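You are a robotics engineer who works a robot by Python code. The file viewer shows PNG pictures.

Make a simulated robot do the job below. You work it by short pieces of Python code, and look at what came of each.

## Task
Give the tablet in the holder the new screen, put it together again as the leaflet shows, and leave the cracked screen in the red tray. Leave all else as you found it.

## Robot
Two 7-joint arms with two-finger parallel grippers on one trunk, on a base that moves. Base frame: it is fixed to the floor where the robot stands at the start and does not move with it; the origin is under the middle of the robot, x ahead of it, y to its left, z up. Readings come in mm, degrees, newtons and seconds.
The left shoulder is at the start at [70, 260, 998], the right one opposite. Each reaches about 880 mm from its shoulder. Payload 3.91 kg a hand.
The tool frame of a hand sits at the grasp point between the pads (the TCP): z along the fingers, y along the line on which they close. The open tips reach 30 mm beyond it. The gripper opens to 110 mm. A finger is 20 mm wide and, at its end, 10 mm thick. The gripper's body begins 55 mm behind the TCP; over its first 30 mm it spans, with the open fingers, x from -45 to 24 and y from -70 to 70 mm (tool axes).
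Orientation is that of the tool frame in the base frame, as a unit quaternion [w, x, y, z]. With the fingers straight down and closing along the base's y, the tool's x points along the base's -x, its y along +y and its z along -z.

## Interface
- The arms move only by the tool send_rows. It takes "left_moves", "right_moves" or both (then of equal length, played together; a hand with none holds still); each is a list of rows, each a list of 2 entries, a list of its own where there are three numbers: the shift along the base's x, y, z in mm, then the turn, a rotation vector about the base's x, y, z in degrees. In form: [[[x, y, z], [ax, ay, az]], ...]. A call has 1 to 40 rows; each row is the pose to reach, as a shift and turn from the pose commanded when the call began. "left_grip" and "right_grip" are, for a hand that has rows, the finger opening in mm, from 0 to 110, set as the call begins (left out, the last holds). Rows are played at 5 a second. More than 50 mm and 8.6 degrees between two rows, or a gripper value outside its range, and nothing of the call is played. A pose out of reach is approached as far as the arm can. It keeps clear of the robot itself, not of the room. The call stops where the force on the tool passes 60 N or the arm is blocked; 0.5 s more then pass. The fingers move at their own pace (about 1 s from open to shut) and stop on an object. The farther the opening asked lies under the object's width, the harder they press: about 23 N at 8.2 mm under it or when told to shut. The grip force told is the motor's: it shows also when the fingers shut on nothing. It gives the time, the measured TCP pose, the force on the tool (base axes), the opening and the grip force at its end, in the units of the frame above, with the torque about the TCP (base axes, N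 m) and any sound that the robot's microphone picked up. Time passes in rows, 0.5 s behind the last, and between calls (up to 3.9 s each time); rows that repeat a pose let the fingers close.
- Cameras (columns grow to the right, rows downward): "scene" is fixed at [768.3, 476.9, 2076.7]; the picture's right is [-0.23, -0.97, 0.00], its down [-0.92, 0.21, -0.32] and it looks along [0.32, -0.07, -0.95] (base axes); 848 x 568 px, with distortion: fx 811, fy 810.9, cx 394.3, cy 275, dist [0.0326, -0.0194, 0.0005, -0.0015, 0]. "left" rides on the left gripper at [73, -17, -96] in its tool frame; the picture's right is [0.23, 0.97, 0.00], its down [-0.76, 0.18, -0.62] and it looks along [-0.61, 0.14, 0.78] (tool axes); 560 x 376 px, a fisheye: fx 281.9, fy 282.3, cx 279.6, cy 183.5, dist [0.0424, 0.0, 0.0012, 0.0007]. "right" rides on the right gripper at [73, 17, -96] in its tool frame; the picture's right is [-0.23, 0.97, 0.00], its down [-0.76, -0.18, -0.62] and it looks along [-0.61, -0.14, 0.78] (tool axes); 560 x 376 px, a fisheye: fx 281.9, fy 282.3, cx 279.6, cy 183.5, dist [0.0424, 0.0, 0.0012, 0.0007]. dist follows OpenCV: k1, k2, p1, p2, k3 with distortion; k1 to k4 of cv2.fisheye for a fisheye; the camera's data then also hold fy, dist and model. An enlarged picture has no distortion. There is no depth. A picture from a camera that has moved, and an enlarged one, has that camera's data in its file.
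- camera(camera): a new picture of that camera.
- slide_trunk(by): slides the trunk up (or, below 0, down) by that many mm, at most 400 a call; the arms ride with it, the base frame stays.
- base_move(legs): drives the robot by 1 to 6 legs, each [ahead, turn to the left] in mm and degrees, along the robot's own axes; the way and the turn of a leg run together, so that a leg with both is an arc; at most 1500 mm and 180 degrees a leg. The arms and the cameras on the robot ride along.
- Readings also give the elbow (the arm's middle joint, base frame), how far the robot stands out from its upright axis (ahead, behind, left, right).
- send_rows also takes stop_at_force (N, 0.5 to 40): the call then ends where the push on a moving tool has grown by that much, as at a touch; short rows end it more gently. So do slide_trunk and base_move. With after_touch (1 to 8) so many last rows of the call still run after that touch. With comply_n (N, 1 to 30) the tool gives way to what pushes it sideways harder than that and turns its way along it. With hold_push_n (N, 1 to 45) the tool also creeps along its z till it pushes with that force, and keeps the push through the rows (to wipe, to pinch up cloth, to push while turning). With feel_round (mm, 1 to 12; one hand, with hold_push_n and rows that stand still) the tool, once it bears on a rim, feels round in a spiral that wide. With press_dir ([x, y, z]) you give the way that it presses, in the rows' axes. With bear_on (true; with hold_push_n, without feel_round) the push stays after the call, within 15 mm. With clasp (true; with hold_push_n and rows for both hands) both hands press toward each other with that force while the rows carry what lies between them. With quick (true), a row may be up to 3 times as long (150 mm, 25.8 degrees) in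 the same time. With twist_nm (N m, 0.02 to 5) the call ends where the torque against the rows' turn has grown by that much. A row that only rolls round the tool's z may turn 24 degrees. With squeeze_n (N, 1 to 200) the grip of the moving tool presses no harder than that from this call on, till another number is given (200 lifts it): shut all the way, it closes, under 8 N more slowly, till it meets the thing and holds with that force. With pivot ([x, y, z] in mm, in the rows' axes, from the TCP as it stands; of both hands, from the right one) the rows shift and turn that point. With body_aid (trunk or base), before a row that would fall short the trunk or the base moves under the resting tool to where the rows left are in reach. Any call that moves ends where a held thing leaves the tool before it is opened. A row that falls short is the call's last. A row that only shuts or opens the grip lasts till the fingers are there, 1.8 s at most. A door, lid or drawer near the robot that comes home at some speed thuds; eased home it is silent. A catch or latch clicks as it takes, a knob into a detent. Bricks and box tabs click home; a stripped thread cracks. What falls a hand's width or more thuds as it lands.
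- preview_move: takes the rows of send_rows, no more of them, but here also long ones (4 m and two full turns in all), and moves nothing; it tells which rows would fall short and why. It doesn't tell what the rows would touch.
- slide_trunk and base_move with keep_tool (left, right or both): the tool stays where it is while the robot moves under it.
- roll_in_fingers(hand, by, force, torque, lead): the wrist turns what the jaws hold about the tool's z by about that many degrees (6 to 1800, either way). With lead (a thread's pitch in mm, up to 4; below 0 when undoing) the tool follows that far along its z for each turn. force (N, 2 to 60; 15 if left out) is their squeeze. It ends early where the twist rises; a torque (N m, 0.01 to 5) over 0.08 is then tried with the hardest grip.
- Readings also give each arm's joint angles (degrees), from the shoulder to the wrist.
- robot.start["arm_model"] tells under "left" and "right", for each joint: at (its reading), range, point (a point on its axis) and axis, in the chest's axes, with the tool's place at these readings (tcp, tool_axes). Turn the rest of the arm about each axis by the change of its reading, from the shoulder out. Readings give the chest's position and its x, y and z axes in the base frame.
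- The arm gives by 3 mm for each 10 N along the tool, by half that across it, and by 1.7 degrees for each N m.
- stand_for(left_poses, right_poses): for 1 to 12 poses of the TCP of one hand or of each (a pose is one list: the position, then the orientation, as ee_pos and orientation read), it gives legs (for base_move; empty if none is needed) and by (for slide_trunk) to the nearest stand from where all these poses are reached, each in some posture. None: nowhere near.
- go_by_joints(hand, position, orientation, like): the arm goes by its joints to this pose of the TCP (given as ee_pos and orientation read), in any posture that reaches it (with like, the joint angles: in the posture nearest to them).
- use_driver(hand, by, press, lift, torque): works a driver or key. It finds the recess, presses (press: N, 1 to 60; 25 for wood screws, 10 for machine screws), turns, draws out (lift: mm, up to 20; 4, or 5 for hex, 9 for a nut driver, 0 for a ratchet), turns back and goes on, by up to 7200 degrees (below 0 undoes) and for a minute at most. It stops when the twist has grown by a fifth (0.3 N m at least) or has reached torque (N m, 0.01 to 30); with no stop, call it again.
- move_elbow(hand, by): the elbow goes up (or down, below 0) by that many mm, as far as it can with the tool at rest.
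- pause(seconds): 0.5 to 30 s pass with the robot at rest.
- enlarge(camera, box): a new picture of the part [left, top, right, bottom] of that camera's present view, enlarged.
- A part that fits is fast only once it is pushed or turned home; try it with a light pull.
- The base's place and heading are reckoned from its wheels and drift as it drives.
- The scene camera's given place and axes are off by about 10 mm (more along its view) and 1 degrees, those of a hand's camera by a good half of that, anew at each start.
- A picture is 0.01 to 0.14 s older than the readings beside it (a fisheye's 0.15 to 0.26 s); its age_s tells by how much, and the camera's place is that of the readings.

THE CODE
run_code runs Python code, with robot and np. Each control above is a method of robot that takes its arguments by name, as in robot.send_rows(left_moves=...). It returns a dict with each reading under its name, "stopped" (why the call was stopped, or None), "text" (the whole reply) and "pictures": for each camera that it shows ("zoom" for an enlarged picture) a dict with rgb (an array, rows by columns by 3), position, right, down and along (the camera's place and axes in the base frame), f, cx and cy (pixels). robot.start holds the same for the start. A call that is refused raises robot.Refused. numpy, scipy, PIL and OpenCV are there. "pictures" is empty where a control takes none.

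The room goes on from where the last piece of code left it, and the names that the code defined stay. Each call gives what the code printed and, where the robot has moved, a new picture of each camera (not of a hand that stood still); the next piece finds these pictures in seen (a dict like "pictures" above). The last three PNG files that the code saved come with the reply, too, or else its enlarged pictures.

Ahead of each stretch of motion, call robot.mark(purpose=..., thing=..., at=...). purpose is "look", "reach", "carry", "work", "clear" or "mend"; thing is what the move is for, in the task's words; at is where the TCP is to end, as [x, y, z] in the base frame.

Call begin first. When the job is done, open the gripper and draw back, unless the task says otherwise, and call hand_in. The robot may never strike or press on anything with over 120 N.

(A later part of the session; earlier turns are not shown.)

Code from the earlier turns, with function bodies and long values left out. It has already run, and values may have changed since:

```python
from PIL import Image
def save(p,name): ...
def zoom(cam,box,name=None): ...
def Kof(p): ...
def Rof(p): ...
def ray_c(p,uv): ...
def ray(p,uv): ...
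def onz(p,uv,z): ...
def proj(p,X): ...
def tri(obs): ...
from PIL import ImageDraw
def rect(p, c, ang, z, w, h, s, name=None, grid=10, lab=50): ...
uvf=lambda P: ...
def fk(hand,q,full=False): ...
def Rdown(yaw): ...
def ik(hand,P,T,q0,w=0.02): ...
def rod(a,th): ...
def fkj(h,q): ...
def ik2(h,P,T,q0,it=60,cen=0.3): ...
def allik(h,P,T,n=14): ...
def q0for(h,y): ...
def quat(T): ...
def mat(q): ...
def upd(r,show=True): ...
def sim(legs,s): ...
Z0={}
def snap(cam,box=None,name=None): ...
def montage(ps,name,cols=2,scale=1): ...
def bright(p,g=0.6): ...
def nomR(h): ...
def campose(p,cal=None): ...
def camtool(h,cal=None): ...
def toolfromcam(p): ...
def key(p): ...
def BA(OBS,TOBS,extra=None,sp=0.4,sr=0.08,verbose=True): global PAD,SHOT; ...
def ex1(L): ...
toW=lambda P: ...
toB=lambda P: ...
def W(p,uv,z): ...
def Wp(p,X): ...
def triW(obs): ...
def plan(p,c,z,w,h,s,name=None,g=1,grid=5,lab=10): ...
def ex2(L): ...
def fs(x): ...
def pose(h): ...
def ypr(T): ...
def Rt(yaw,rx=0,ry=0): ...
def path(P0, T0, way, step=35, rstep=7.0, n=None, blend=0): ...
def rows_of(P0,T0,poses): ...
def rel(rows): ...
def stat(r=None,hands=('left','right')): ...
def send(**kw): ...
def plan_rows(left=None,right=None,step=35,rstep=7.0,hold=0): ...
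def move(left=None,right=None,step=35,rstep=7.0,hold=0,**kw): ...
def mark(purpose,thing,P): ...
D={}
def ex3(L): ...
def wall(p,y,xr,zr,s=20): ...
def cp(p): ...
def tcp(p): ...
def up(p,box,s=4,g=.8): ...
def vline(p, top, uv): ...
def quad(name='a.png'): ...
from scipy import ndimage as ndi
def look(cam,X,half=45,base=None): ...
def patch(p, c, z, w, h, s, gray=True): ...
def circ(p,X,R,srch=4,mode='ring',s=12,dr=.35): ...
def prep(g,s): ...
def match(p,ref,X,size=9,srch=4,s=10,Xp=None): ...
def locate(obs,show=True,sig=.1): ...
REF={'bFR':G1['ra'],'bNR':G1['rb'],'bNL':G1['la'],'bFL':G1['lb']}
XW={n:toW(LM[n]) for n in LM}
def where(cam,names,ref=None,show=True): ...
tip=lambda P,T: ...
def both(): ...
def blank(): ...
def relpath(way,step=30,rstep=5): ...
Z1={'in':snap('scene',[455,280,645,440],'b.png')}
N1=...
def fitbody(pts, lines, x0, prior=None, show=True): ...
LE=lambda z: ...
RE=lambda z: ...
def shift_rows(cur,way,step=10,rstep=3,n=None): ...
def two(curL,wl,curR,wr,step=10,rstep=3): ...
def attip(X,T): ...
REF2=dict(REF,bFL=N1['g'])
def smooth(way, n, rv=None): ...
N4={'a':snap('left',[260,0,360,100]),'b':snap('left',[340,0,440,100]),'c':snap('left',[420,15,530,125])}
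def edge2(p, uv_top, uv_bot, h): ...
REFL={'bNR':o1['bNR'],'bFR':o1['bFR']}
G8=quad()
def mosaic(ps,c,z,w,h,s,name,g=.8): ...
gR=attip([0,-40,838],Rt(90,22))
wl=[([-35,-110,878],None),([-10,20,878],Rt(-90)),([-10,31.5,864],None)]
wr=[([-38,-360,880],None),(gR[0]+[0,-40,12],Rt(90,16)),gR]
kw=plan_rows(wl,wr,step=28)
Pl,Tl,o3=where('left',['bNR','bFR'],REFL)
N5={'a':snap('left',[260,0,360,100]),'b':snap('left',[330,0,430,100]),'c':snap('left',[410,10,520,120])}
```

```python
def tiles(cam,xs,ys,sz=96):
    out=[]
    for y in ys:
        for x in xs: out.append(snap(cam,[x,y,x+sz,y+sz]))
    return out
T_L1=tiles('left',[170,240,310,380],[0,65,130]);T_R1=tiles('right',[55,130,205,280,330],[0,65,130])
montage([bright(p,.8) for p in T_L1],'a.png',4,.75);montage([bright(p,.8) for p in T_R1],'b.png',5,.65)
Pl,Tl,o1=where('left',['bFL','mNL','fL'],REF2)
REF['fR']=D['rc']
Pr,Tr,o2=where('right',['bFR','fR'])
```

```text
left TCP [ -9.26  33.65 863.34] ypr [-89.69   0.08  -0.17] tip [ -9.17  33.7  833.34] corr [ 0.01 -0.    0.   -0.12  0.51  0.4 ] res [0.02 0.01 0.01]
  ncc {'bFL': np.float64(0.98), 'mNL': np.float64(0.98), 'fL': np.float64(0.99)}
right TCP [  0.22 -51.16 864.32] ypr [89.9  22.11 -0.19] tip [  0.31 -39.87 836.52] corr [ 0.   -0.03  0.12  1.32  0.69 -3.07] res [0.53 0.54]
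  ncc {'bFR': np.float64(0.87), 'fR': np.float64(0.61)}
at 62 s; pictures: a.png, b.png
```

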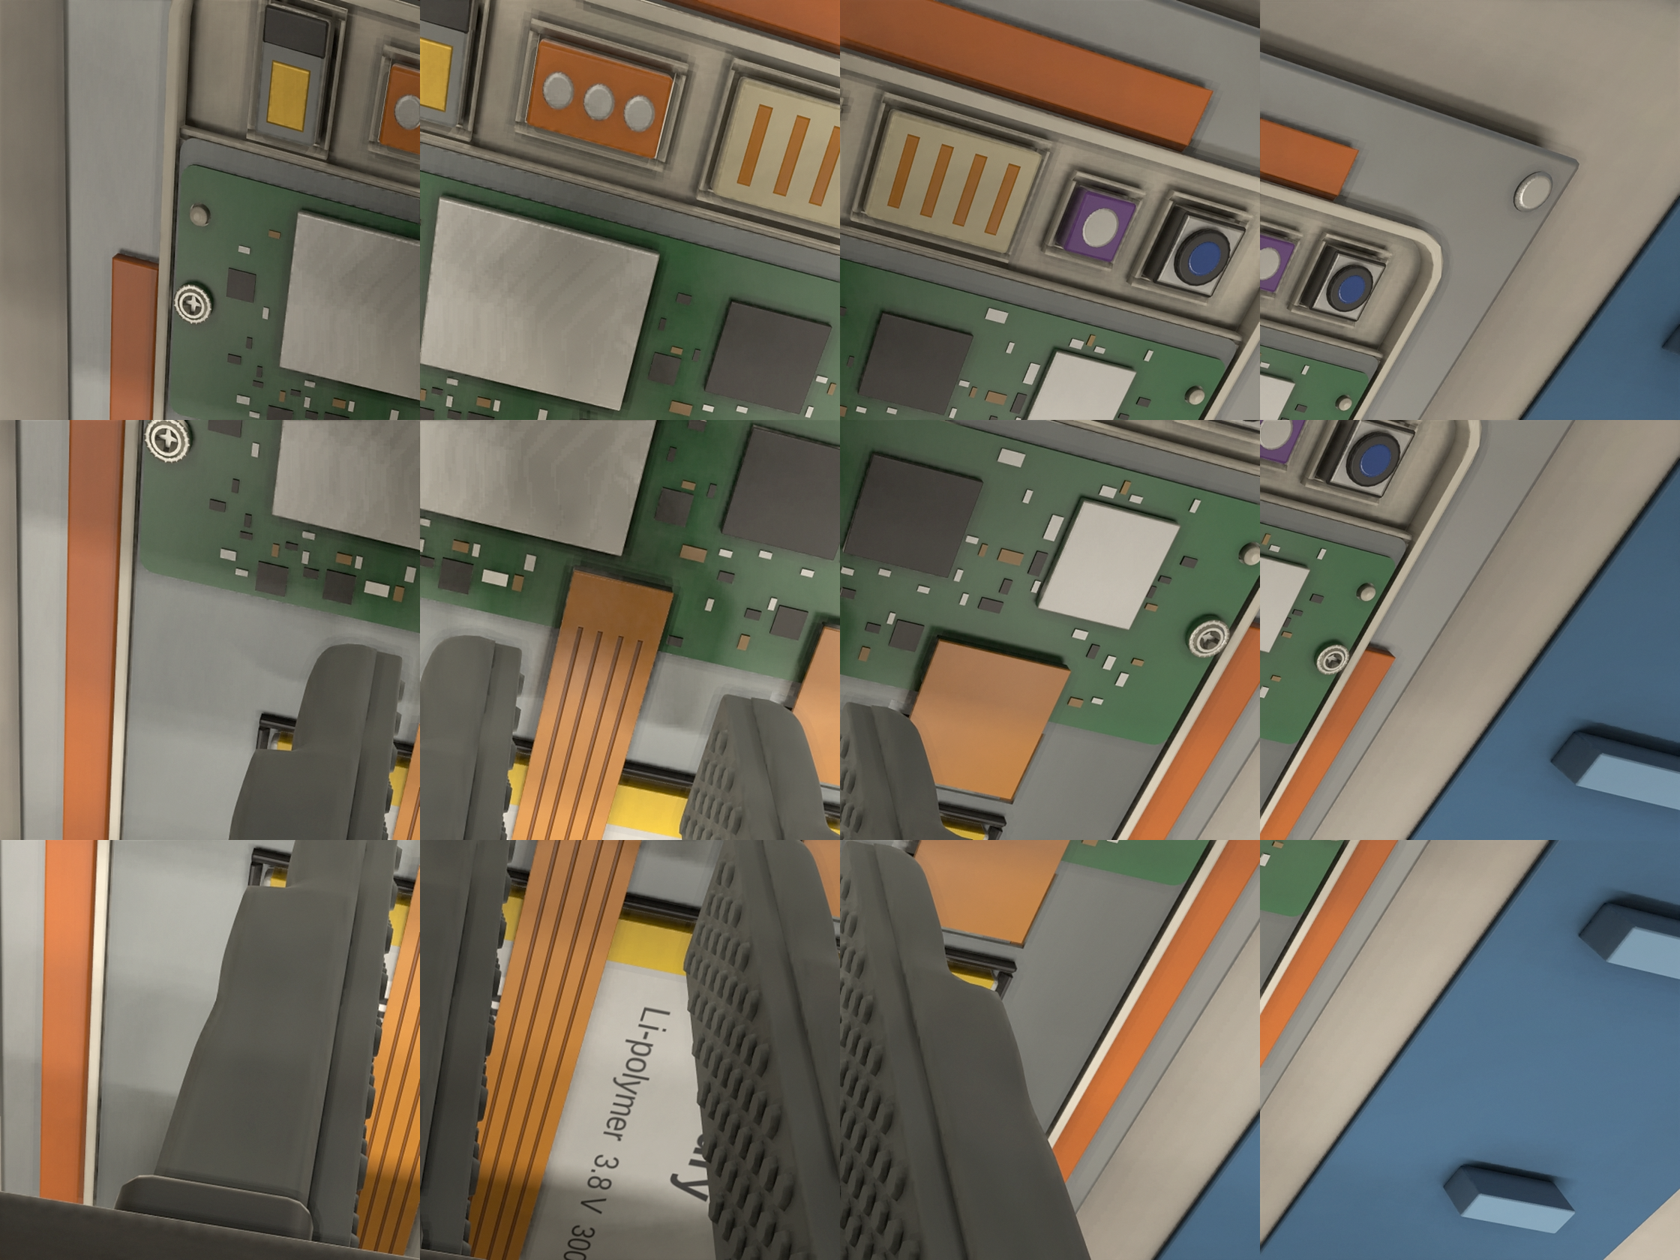

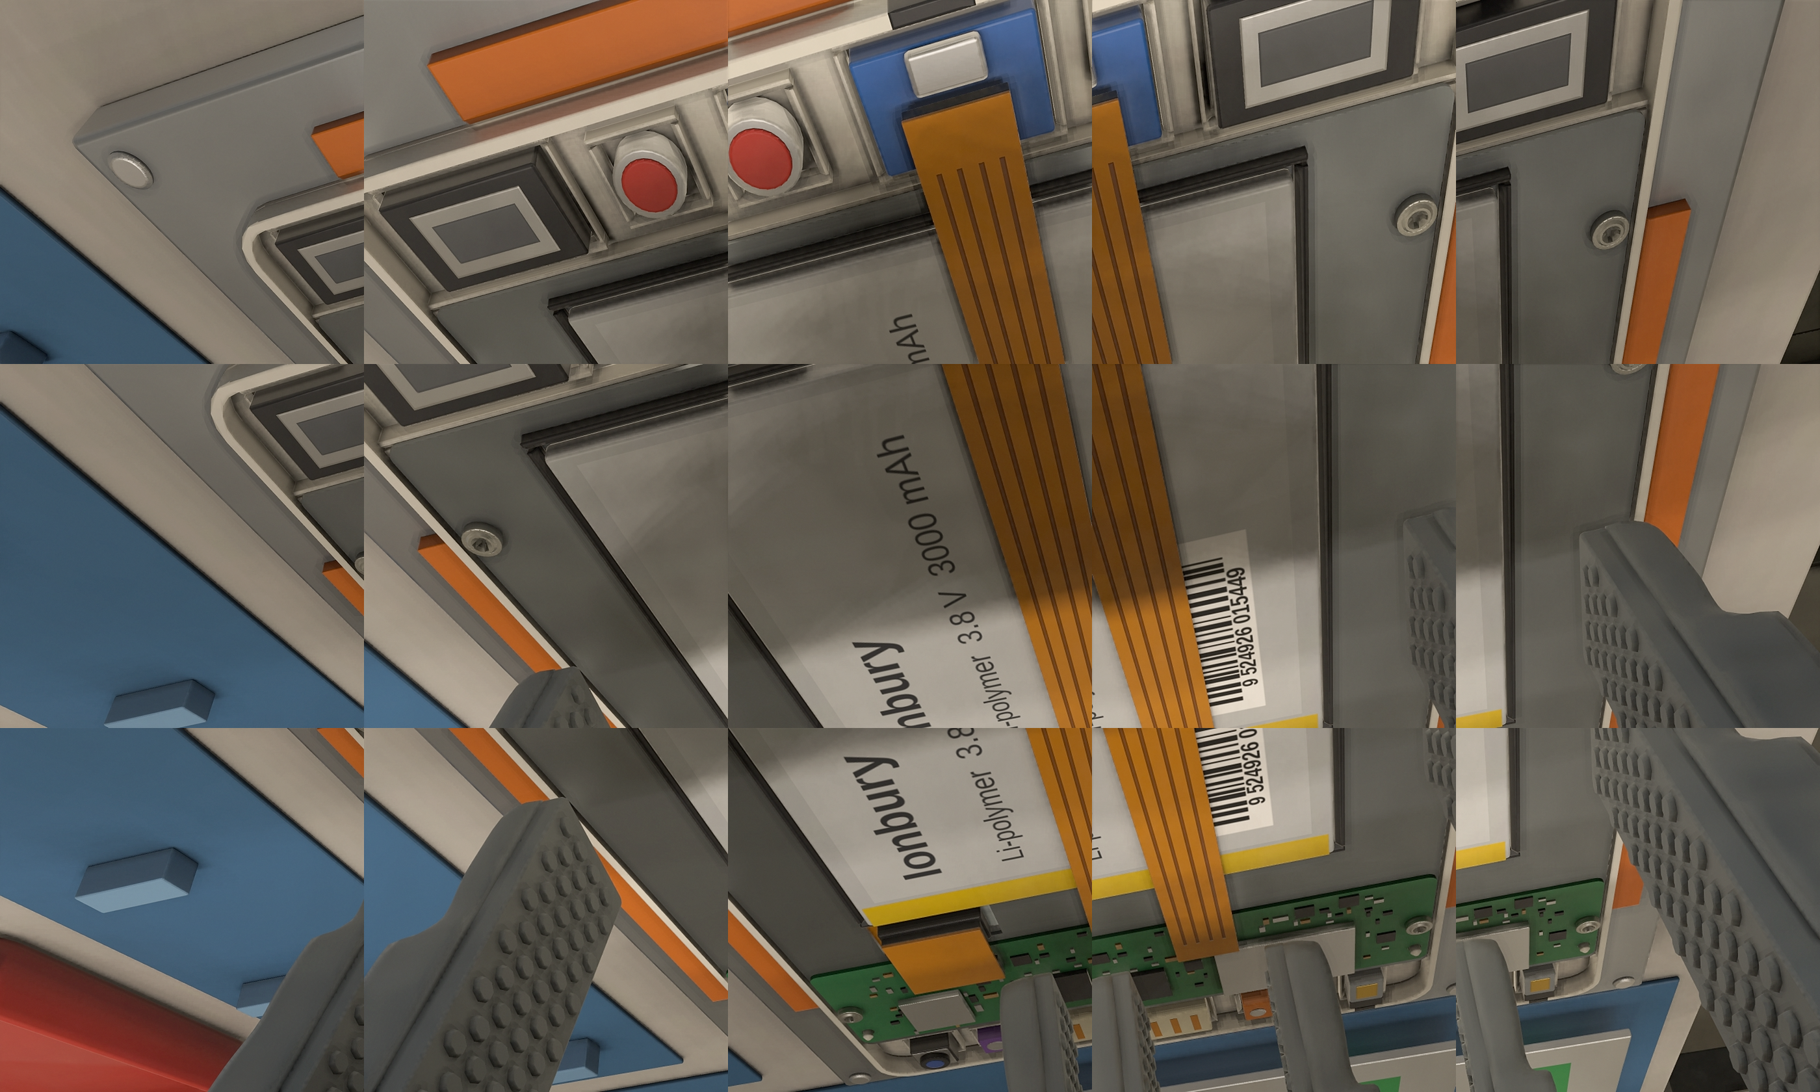

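```python
Pr,Tr=locate([(T_R1[0],(200,260),XW['bFR']),(T_R1[12],(203,538),XW['bFL']),(T_R1[14],(260,391),XW['bNL']),(T_R1[1],(99,109),XW['fR'])],sig=.2)
def best(ps,X):
    # the tile that shows X nearest its middle
    d=[np.abs(Wp(p,X)[0]-np.array(p['rgb'].shape[1::-1])/2).max() for p in ps];return ps[int(np.argmin(d))]
def stereo(psA,psB,X,size=7,srch=5):
    X=np.array(X,float);pa=best(psA,X);ua=Wp(pa,X)[0]
    for it in range(3):
        pb=best(psB,X);ub,c,_=match(pb,pa,X,size,srch if it==0 else 2);X,res=triW([(pa,ua),(pb,ub)])
    return X,round(c,2),res[0]
for n,X,sz in [('flexL',(-10,44,819.5),(12,16)),('bridgeC',(17,48,819.5),7),('tape',(-36,15,818),9),('text',(6,0,818),9),('boardchip',(-38,43,816),9),('boardchip2',(45,47,816),9),('screwNL',(-55,57.5,817.3),7),('screwFL',(54.5,57.5,817.3),7),('shield',(-41,51.5,818),6),('white',(42,56,818),6),('yellow',(-45,86,817),8),('cam',(44,88.6,819),9),('sim',(4,88,817),9)]:
    print(n,*stereo(T_L1,T_R1,X,sz))
for n,X,sz in [('flexR',(-10,-86,819.5),(12,16)),('red',(14,-89,818),9),('spkF',(40,-89.5,818),(12,20)),('spkN',(-40,-89.5,818),(12,20)),('usb',(-10,-93.5,818),(6,10)),('screwFR',(54.5,-62,816),7),('rim',(38.5,-75,816),5),('text',(6,-60,818),8),('plateCorner',(56,-79,814.5),5)]:
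    print(n,*stereo(list(N4.values()),T_R1,X,sz),*stereo(list(N5.values()),T_R1,X,sz))
blank()
```

```text
right TCP [ -0.22 -51.09 864.52] ypr [90.13 21.95 -0.03] tip [ -0.2  -39.88 836.69] corr [-0.16  0.04  0.36  1.34  0.84 -2.58] res [0.52 0.58 0.13 0.35]
flexL [ -9.91  44.15 819.87] 0.66 0.13
bridgeC [ 17.22  47.95 819.44] 0.58 0.19
tape [-35.94  13.56 815.61] 0.31 0.2
text [  5.77   0.67 818.93] 0.99 0.01
boardchip [-37.96  42.42 814.53] 0.26 0.14
boardchip2 [ 44.81  47.29 816.91] 0.71 0.24
screwNL [-54.54  57.65 817.63] 0.29 0.39
screwFL [ 54.31  57.67 817.95] 0.45 0.16
shield [-40.82  51.47 817.86] 0.7 0.19
white [ 42.45  55.87 817.76] 0.61 0.3
yellow [-44.2   85.8  814.62] 0.71 1.07
cam [ 45.41  88.4  817.35] 0.32 0.51
sim [  3.72  88.   816.99] 0.86 0.27
flexR [-10.49 -86.11 819.88] 0.52 0.34 [-10.43 -86.09 819.7 ] 0.53 0.36
red [ 14.62 -89.22 816.41] 0.72 0.29 [ 14.59 -89.31 816.28] 0.73 0.28
spkF [ 40.3  -89.58 817.42] 0.95 0.14 [ 40.3  -89.61 817.33] 0.94 0.14
spkN [-40.23 -89.73 817.43] 0.77 0.36 [-40.24 -89.74 817.45] 0.79 0.34
usb [ -9.77 -93.99 815.97] 0.54 0.6 [-10.06 -93.62 817.65] 0.51 0.18
screwFR [ 53.55 -62.15 817.  ] 0.7 0.04 [ 53.81 -62.04 816.86] 0.71 0.0
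rim [ 36.27 -75.12 818.62] 0.43 0.15 [ 36.66 -74.92 818.39] 0.48 0.15
text [  5.22 -60.25 819.06] 0.98 0.21 [  5.33 -60.12 818.97] 0.99 0.2
plateCorner [ 55.73 -79.03 814.61] 0.7 0.13 [ 55.86 -79.01 814.48] 0.71 0.12
at 62 s; pictures: n.png
```

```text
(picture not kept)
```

```python
mosaic([T_L1[k] for k in(2,1,0,6,5)],(0,50),819.85,70,100,12,'a.png')
mark('work','tablet (hold it down)',[0,-51,846])
r=send(right_moves=rel([[[0,0,z]] for z in (-4,-9,-13,-15.5,-17,-18.3,-19.5)]),stop_at_force=4)
try: r=send(right_moves=rel([[[0,0,0]]]*5),hold_push_n=18,bear_on=True,press_dir=[0,0,-1])
except robot.Refused as e: print('refused',e)
```

```text
t 64.0 stopped: stopped in row 7 (right hand): the force on the tool changed by as much as was asked; the commanded pose now lies on the row's line, as far along as the tool got ["right joints allow a turn about the tool's z of: [70.0, -280.0]", 'heard: pop', "stopped in row 7 (right hand): the force on the tool changed by as much as was asked; the commanded pose now lies on the row's line, as far along as the tool got"]
right P [ -1.07 -49.66 848.5 ] ypr [89.79 22.02 -0.18] F [-0.17 -1.12  1.2 ] M [0.05 0.06 0.02] w 88.2 gf 0.1 q [93, 4, -103, 114, -56, -9, 105]
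t 65.2 stopped: None ["right joints allow a turn about the tool's z of: [70.0, -280.0]"]
right P [ -1.07 -49.66 848.  ] ypr [89.79 22.27 -0.18] F [-0.02 -2.   16.7 ] M [-0.01  0.18  0.05] w 88.2 gf 0.1 q [93, 5, -103, 114, -56, -9, 105]
at 65 s; pictures: scene, right, a.png
```

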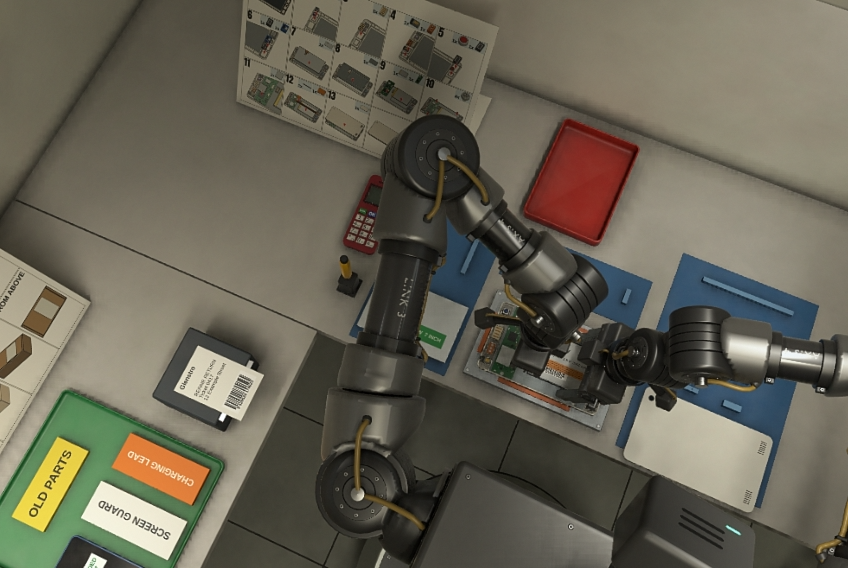

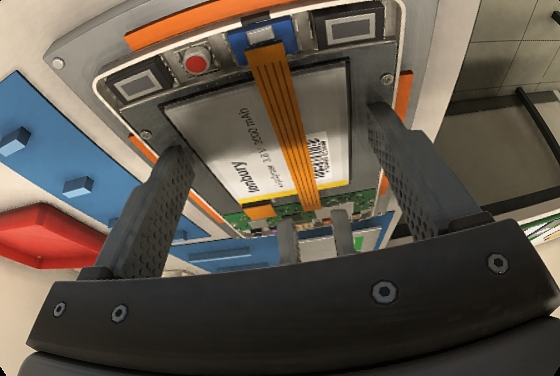

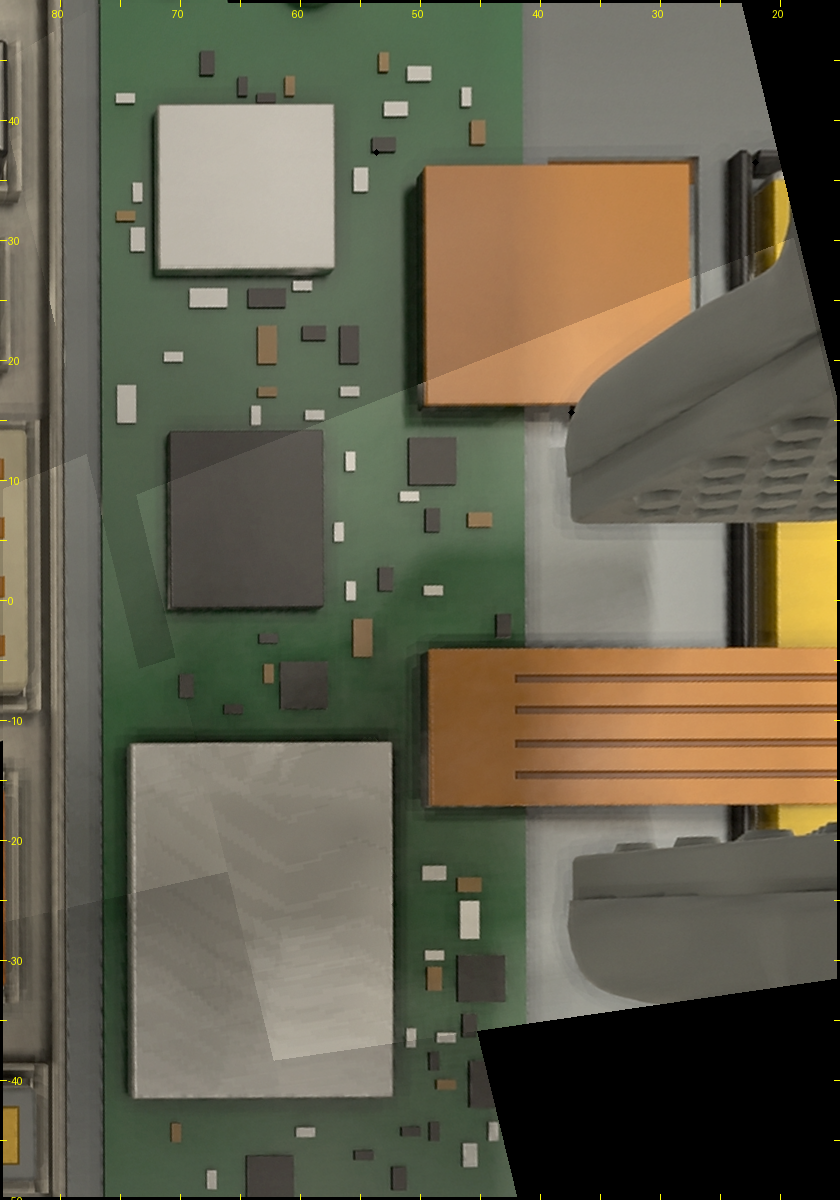

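```python
T_L2=tiles('left',[170,240,310,380],[0,65,130]);T_R2=tiles('right',[40,115,190,265,335],[5,70,140])
montage([bright(p,.8) for p in T_R2],'b.png',5,.65)
montage([np.clip(128+3*(a['rgb'].astype(int)-b['rgb'].astype(int)),0,255).astype(np.uint8) for a,b in zip(T_L1,T_L2)],'a.png',4,.6)
print(T_L1[0]['position'],T_L2[0]['position'])
```

```text
[1047.1  296.2  959. ] [1046.4  296.7  959.7]
at 65 s; pictures: b.png, a.png
```

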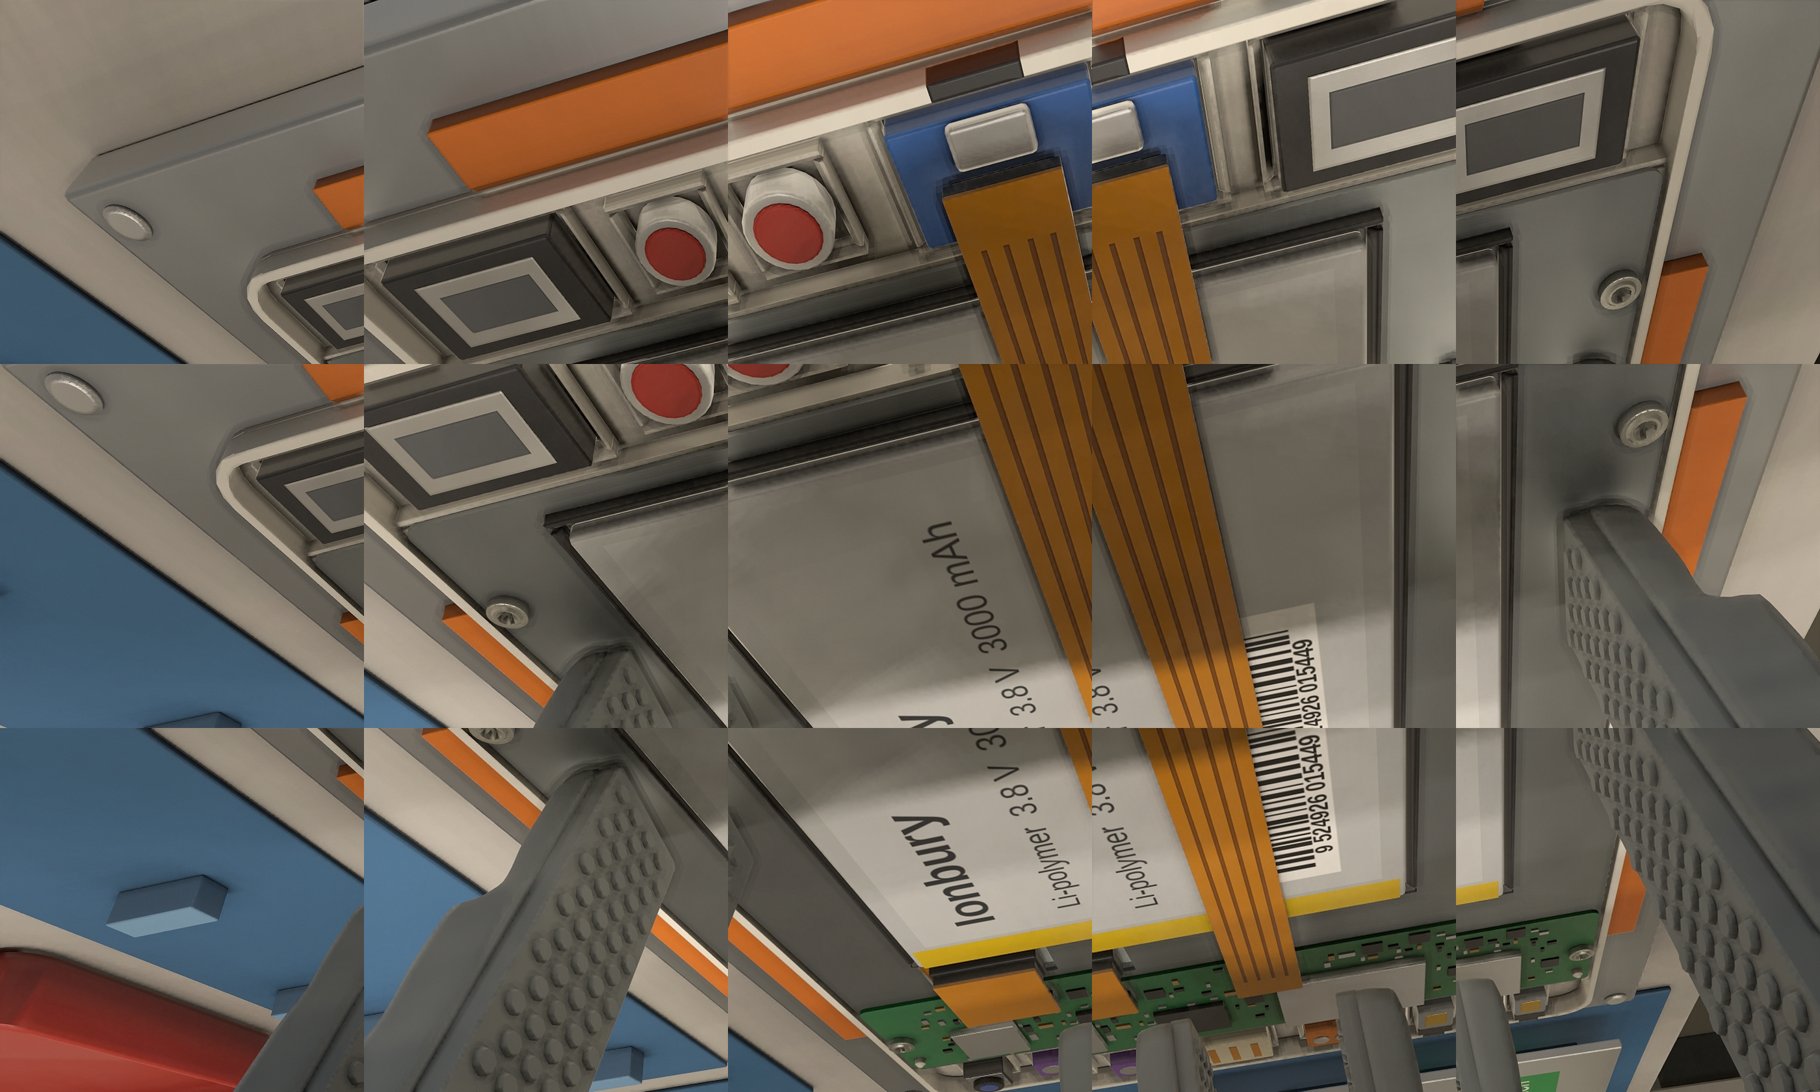

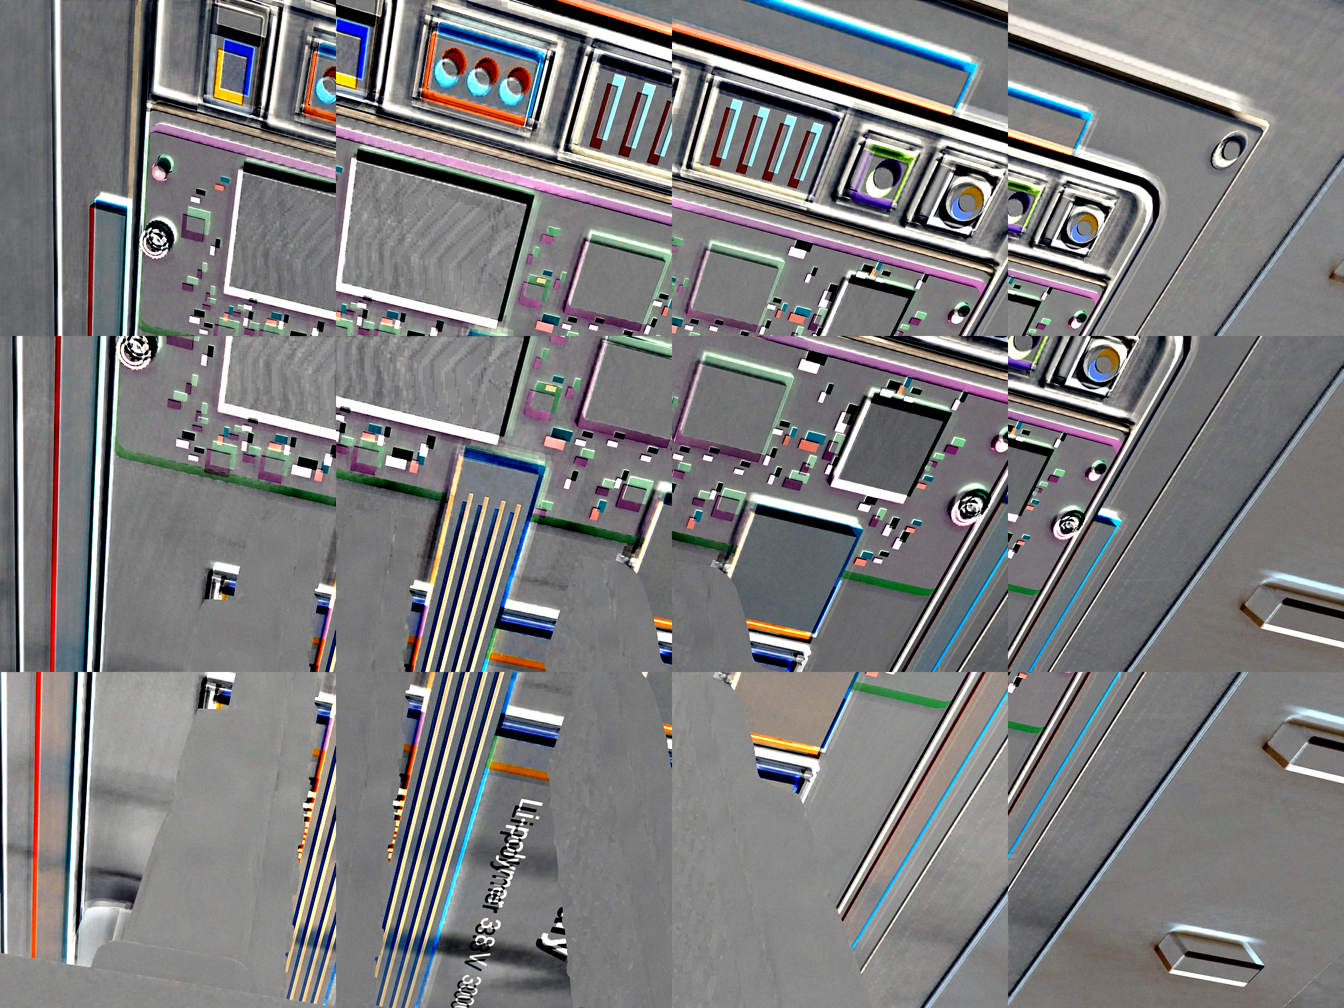

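```python
Pl,Tl,o1=where('left',['bFL','mNL','fL'],REF2)
FE_={'yellow':((-45,86,817),8),'dots':((-24,88.6,817),(8,16)),'sim':((4,88,817),(12,18)),'purple':((27,88.7,817.5),7),'cam':((44,88.6,819),8),'shield':((-12,52,817.9),6),'white':((42,56,817.8),7),'chips':((-35,44,816.3),10),'flex':((-10,44,819.85),(13,16)),'bridge':((36,49,819.85),6),'bridge2':((36,27.5,819.85),4),'screw':((-55,57.5,817.6),7),'text':((6,0,819),7)}
for n,(X,sz) in FE_.items():
    X=np.array(X,float);uv,c,Y=match(best(T_L2,X),best(T_L1,X),X,sz,2);print(n,(Y-X)[:2],round(c,2))
ub=[(T_R2[0],match(T_R2[0],T_R1[0],XW['bFR'])[0],XW['bFR']),(T_R2[1],match(T_R2[1],T_R1[1],XW['fR'],6)[0],XW['fR']),(T_R2[14],(246,416),XW['bNL'])]
Pr,Tr=locate(ub,sig=.2)
for n,X,sz in [('flexR',(-10,-86,819.85),(12,16)),('red',(14,-89,817),9),('spkF',(40,-89.5,817.4),(10,16)),('spkN',(-40,-89.5,817.4),(10,16)),('usb',(-10,-93.5,817.6),(6,10)),('screwFR',(54,-62,816.9),7),('screwNR',(-55,-62,816.9),7),('text',(6,-60,819),8),('plateCorner',(56,-79,814.6),5)]:
    X=np.array(X,float);uv,c,Y=match(best(T_R2,X),best(T_R1,X),X,sz,2);print(n,(Y-X)[:2],round(c,2))
blank()
```

```text
left TCP [-10.28  32.42 864.  ] ypr [-89.73   0.05  -0.25] tip [-10.15  32.44 834.  ] corr [ 0.    0.    0.03 -0.36 -0.64  0.28] res [0.04 0.06 0.03]
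  ncc {'bFL': np.float64(0.98), 'mNL': np.float64(0.98), 'fL': np.float64(0.98)}
yellow [-0.15  0.18] 0.94
dots [-0.12  0.16] 0.97
sim [-0.08  0.12] 0.99
purple [-0.05  0.08] 0.98
cam [-0.03  0.06] 0.98
shield [-0.13  0.05] 0.97
white [-0.01 -0.01] 0.99
chips [-0.18  0.08] 0.96
flex [-0.15  0.04] 0.95
bridge [-0.07  0.03] 0.99
bridge2 [-0.04 -0.13] 0.98
screw [-0.2   0.13] 0.98
text [-0.15 -0.11] 0.99
right TCP [ -2.04 -50.56 847.31] ypr [90.01 22.28 -0.1 ] tip [ -1.99 -39.19 819.55] corr [-0.11 -0.04  0.17  0.04 -1.27 -1.28] res [0.08 0.18 0.24]
flexR [-0.49  0.21] 0.83
red [-0.44  0.06] 0.79
spkF [-0.19  0.17] 0.98
spkN [-0.64  0.36] 0.83
usb [-0.56  0.18] 0.88
screwFR [-0.07  0.24] 0.92
screwNR [-0.67  0.56] 0.94
text [-0.33  0.33] 0.99
plateCorner [-0.02  0.17] 0.93
at 65 s; pictures: n.png
```

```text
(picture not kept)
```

```python
# landmarks on the frame's left end, for locating the left camera
FRM={}
for n in('yellow','dots','sim','purple','cam'):
    X,sz=FE_[n];X=np.array(X,float);FRM[n]=(best(T_L2,X),X,sz)
def where2(cam,DB,names=None,show=True,srch=5,sig=.1):
    b=snap(cam);names=names or list(DB);ok=[]
    for n in names:
        u,v=Wp(b,DB[n][1])[0]
        if 6<u<554 and 6<v<370: ok.append(n)
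    ps={n:look(cam,DB[n][1],base=b) for n in ok}
    for it in range(2):
        ms={n:match(ps[n],DB[n][0],DB[n][1],DB[n][2],srch if it==0 else 1.5) for n in ok}
        P,T=locate([(ps[n],ms[n][0],DB[n][1]) for n in ok if ms[n][1]>.5],show=show and it==1,sig=sig)
    if show:print('  ncc',{n:round(ms[n][1],2) for n in ok})
    ps['base']=b;return P,T,ps
DBL=dict(FRM)
for n in('bFL','mNL','fL'):DBL[n]=(o1[n],XW[n],9)
DBL['fNL']=(T_L2[0],W(T_L2[0],(150,333),812.8)[0],8);DBL['fFL']=(T_L2[7],W(T_L2[7],(180,302),812.8)[0],8)
DBL['railf']=(T_L2[7],W(T_L2[7],(425,470),809)[0],10)
print({n:DBL[n][1] for n in DBL})
def desc(d,steps=(.25,.55,.8,.93,1)): # lateral part first, then down
    d=np.array(d,float);return rel([[[d[0]*min(1,2*t),d[1]*min(1,2*t),d[2]*t]] for t in steps])
mark('reach','long flex cable',[-10.7,32.5,847.3])
r=send(left_moves=desc([-.6,.1,-16.5]),stop_at_force=3,left_grip=20)
Pl,Tl,o=where2('left',DBL,['dots','sim','purple','cam','bFL','fNL','fFL'])
montage([bright(snap('left',[235,95,335,195]),.8),bright(snap('right',[255,165,355,265]),.8)],'a.png')
```

```text
{'yellow': array([-45.,  86., 817.]), 'dots': array([-24. ,  88.6, 817. ]), 'sim': array([  4.,  88., 817.]), 'purple': array([ 27. ,  88.7, 817.5]), 'cam': array([ 44. ,  88.6, 819. ]), 'bFL': array([ 70.09, 109.54, 810.42]), 'mNL': array([105.09, 124.44, 799.68]), 'fL': array([ 35.84, 107.77, 813.11]), 'fNL': array([-69.37,  59.63, 812.8 ]), 'fFL': array([ 66.37,  59.9 , 812.8 ]), 'railf': array([121.55,  43.33, 809.  ])}
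t 66.6 stopped: None ["left joints allow a turn about the tool's z of: [280.0, -60.0]"]
left P [-10.91  33.28 848.6 ] ypr [-89.6    0.2   -0.36] F [ 0.11 -0.66  0.4 ] M [-0.02 -0.01  0.02] w 19.7 gf 0.1 q [102, 18, -113, 132, -68, -4, 113]
left TCP [-11.17  31.99 847.81] ypr [-89.72   0.1   -0.3 ] tip [-11.01  32.04 817.81] corr [ 0.01 -0.01 -0.02 -0.11 -1.    1.85] res [0.01 0.03 0.02 0.04 0.02 0.03 0.03]
  ncc {'dots': 0.98, 'sim': 0.99, 'purple': 0.99, 'cam': 0.96, 'bFL': 0.98, 'fNL': 0.98, 'fFL': 0.97}
at 67 s; pictures: scene, left, a.png
```

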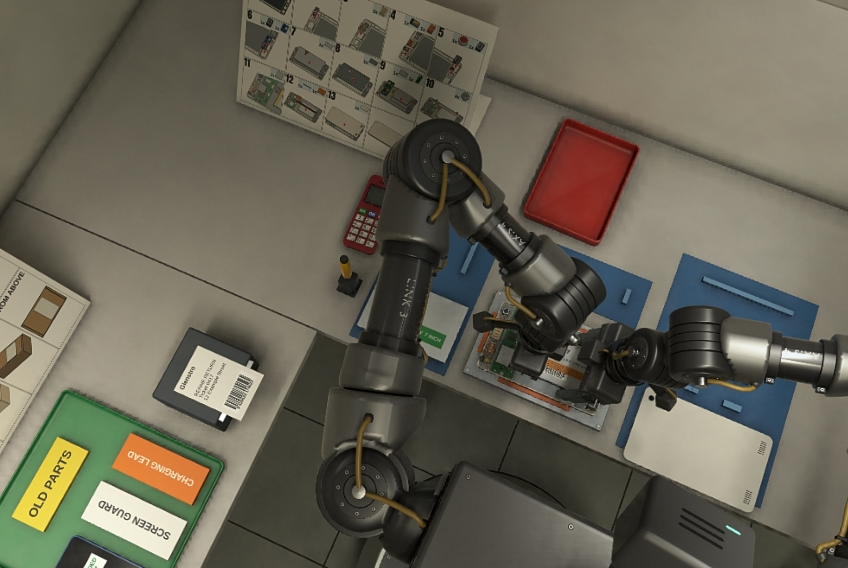

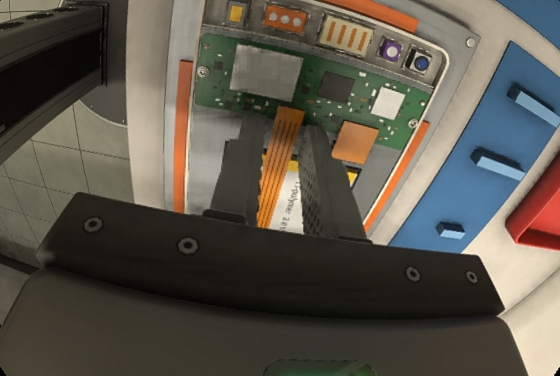

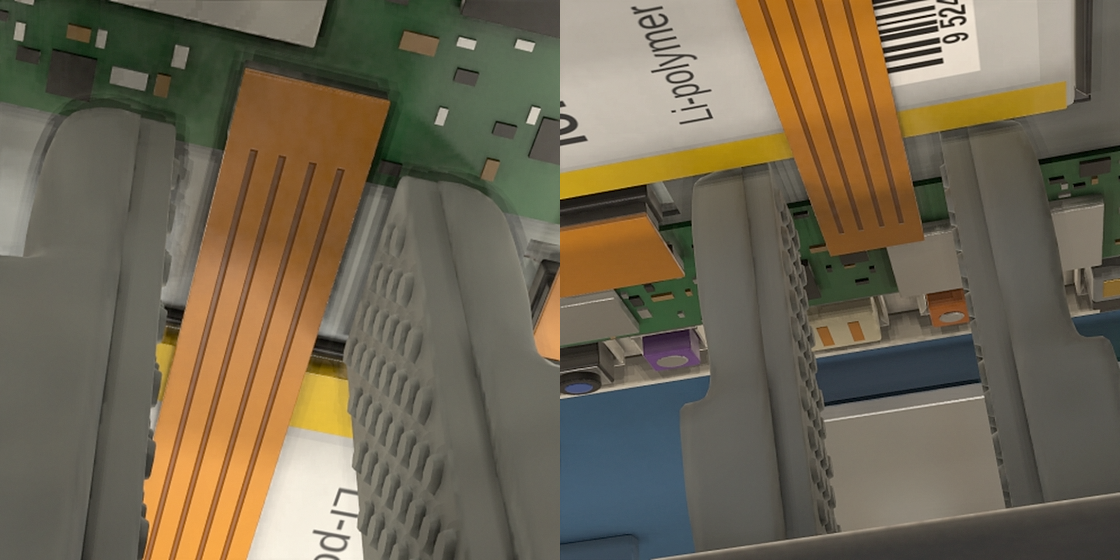

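```python
mark('work','long flex cable',[-10.7,32,848])
r=send(left_moves=rel([[[0,0,-.3]]]*6),left_grip=0,squeeze_n=12)
Pl,Tl,o=where2('left',DBL,['dots','sim','purple','cam','bFL','fNL','fFL'])
SEAT={'flex':dict(P=Pl,T=Tl,pics=o,z=snap('left',[235,95,335,195]),z2=snap('left',[215,150,315,250]))}
montage([bright(SEAT['flex']['z'],.8),bright(snap('right',[255,165,355,265]),.8)],'a.png')
```

```text
t 68.4 stopped: None ["left joints allow a turn about the tool's z of: [280.0, -60.0]"]
left P [-10.45  33.5  848.8 ] ypr [-89.75   0.31  -0.15] F [-0.15  3.24  0.6 ] M [ 0.09 -0.1  -0.04] w 12.4 gf 11.6 q [102, 18, -113, 132, -68, -4, 113]
left TCP [-10.73  33.12 847.6 ] ypr [-89.8    0.32  -0.12] tip [-10.67  33.29 817.6 ] corr [ 0.01 -0.01  0.01  0.04  0.41  1.26] res [0.02 0.04 0.03 0.05 0.05 0.05 0.04]
  ncc {'dots': 0.98, 'sim': 0.99, 'purple': 0.98, 'cam': 0.96, 'bFL': 0.98, 'fNL': 0.97, 'fFL': 0.97}
at 68 s; pictures: scene, left, a.png
```

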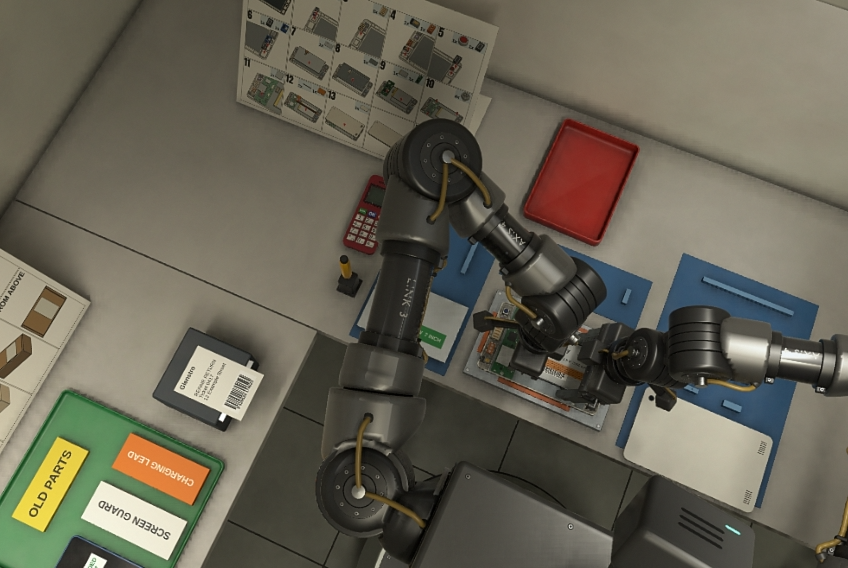

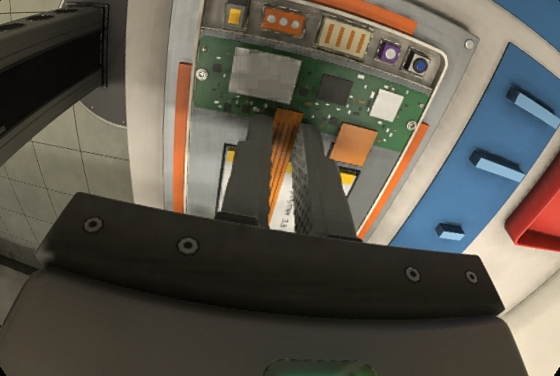

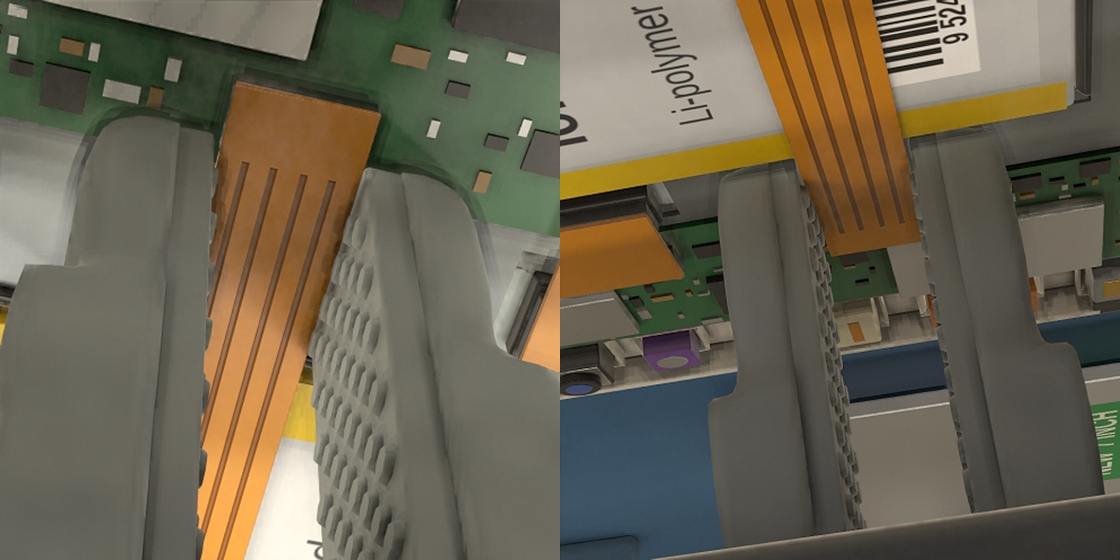

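```python
mark('work','long flex cable',[-10.7,32,858])
r=send(left_moves=rel([[[0,.8,z]] for z in (.8,1.8,3,4.2,5.5,7.5,10)]))
stat(None,['right'])
Pl,Tl,o=where2('left',DBL,['dots','sim','purple','cam','bFL','fNL','fFL'])
Q={'l':snap('left',[235,95,335,195]),'r1':snap('right',[255,165,355,265]),'r2':snap('right',[215,10,315,110])}
montage([bright(Q[k],.8) for k in Q],'a.png',3)
```

```text
t 70.8 stopped: None ["left joints allow a turn about the tool's z of: [280.0, -60.0]", 'heard: pop']
left P [ -9.03  33.43 858.1 ] ypr [-89.75   0.15   0.05] F [ 0.56 -0.58 -0.5 ] M [-0.02 -0.02 -0.02] w 12.4 gf 11.5 q [104, 18, -112, 132, -68, -2, 113]
right P [ -1.13 -49.58 848.  ] ypr [89.84 22.29 -0.17] F [ 0.32 -2.12 21.1 ] M [-0.06  0.14  0.03] w 88.2 gf 0.1 q [92, 5, -103, 114, -56, -9, 105]
left TCP [-10.19  32.69 858.13] ypr [-89.75  -0.03  -0.11] tip [-10.13  32.67 828.13] corr [ 0.   -0.02  0.   -1.68 -0.85  2.16] res [0.07 0.07 0.05 0.04 0.08 0.11 0.07]
  ncc {'dots': 0.97, 'sim': 0.98, 'purple': 0.99, 'cam': 0.99, 'bFL': 0.99, 'fNL': 0.99, 'fFL': 0.99}
at 71 s; pictures: scene, left, a.png
```

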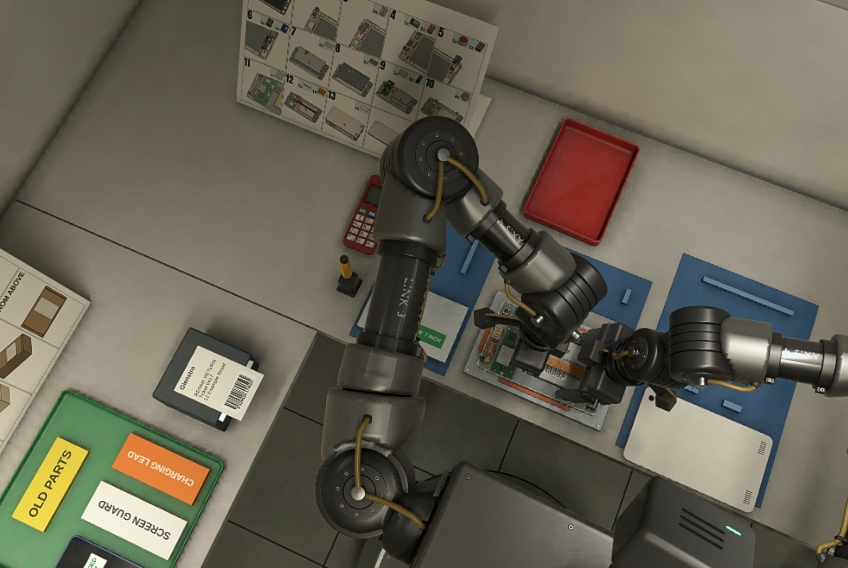

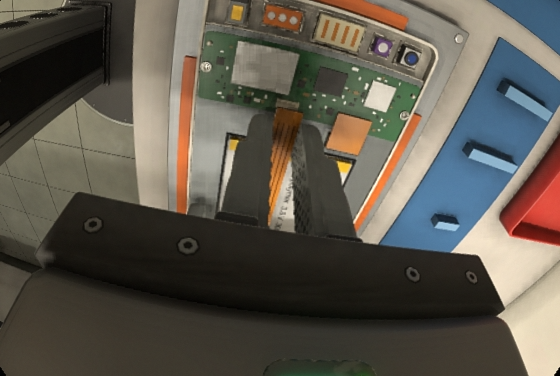

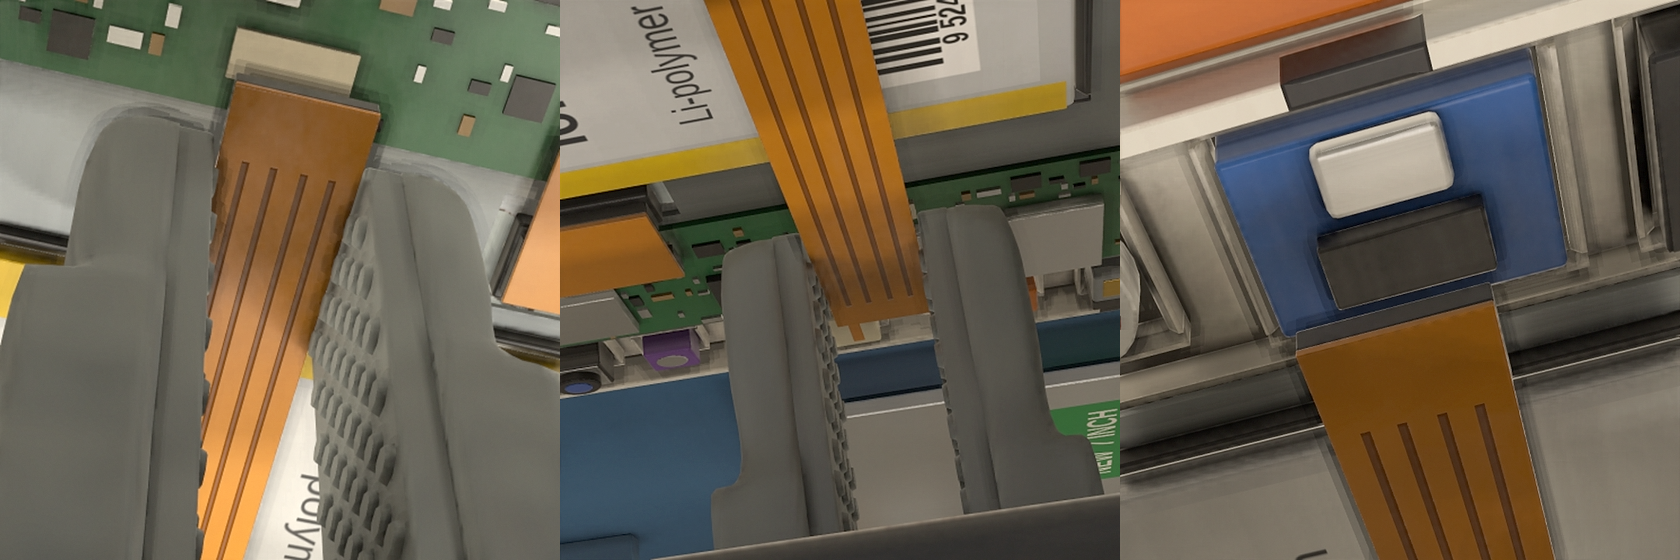

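```python
SOCK=dict(Q)
plan(Z0['matL'],(120,226),809,140,120,7,'b.png')
mark('carry','long flex cable',[130,290,848])
r=move(left=[([-10,45,868],None),([0,120,872],None),([118,275,868],None),([130,290,850],None)],step=30)
b=snap('left');save(snap('left',[170,20,400,250]),'a.png')
```

```text
t 73.7 stopped: None ["left joints allow a turn about the tool's z of: [220.0, -120.0]"]
left P [127.93 291.19 849.8 ] ypr [-89.85   0.2   -0.36] F [-0.41 -0.8  -0.8 ] M [ 0.02 -0.03  0.02] w 12.4 gf 11.5 q [106, 50, -122, 100, -69, 6, 50]
at 74 s; pictures: scene, left, b.png, a.png
```

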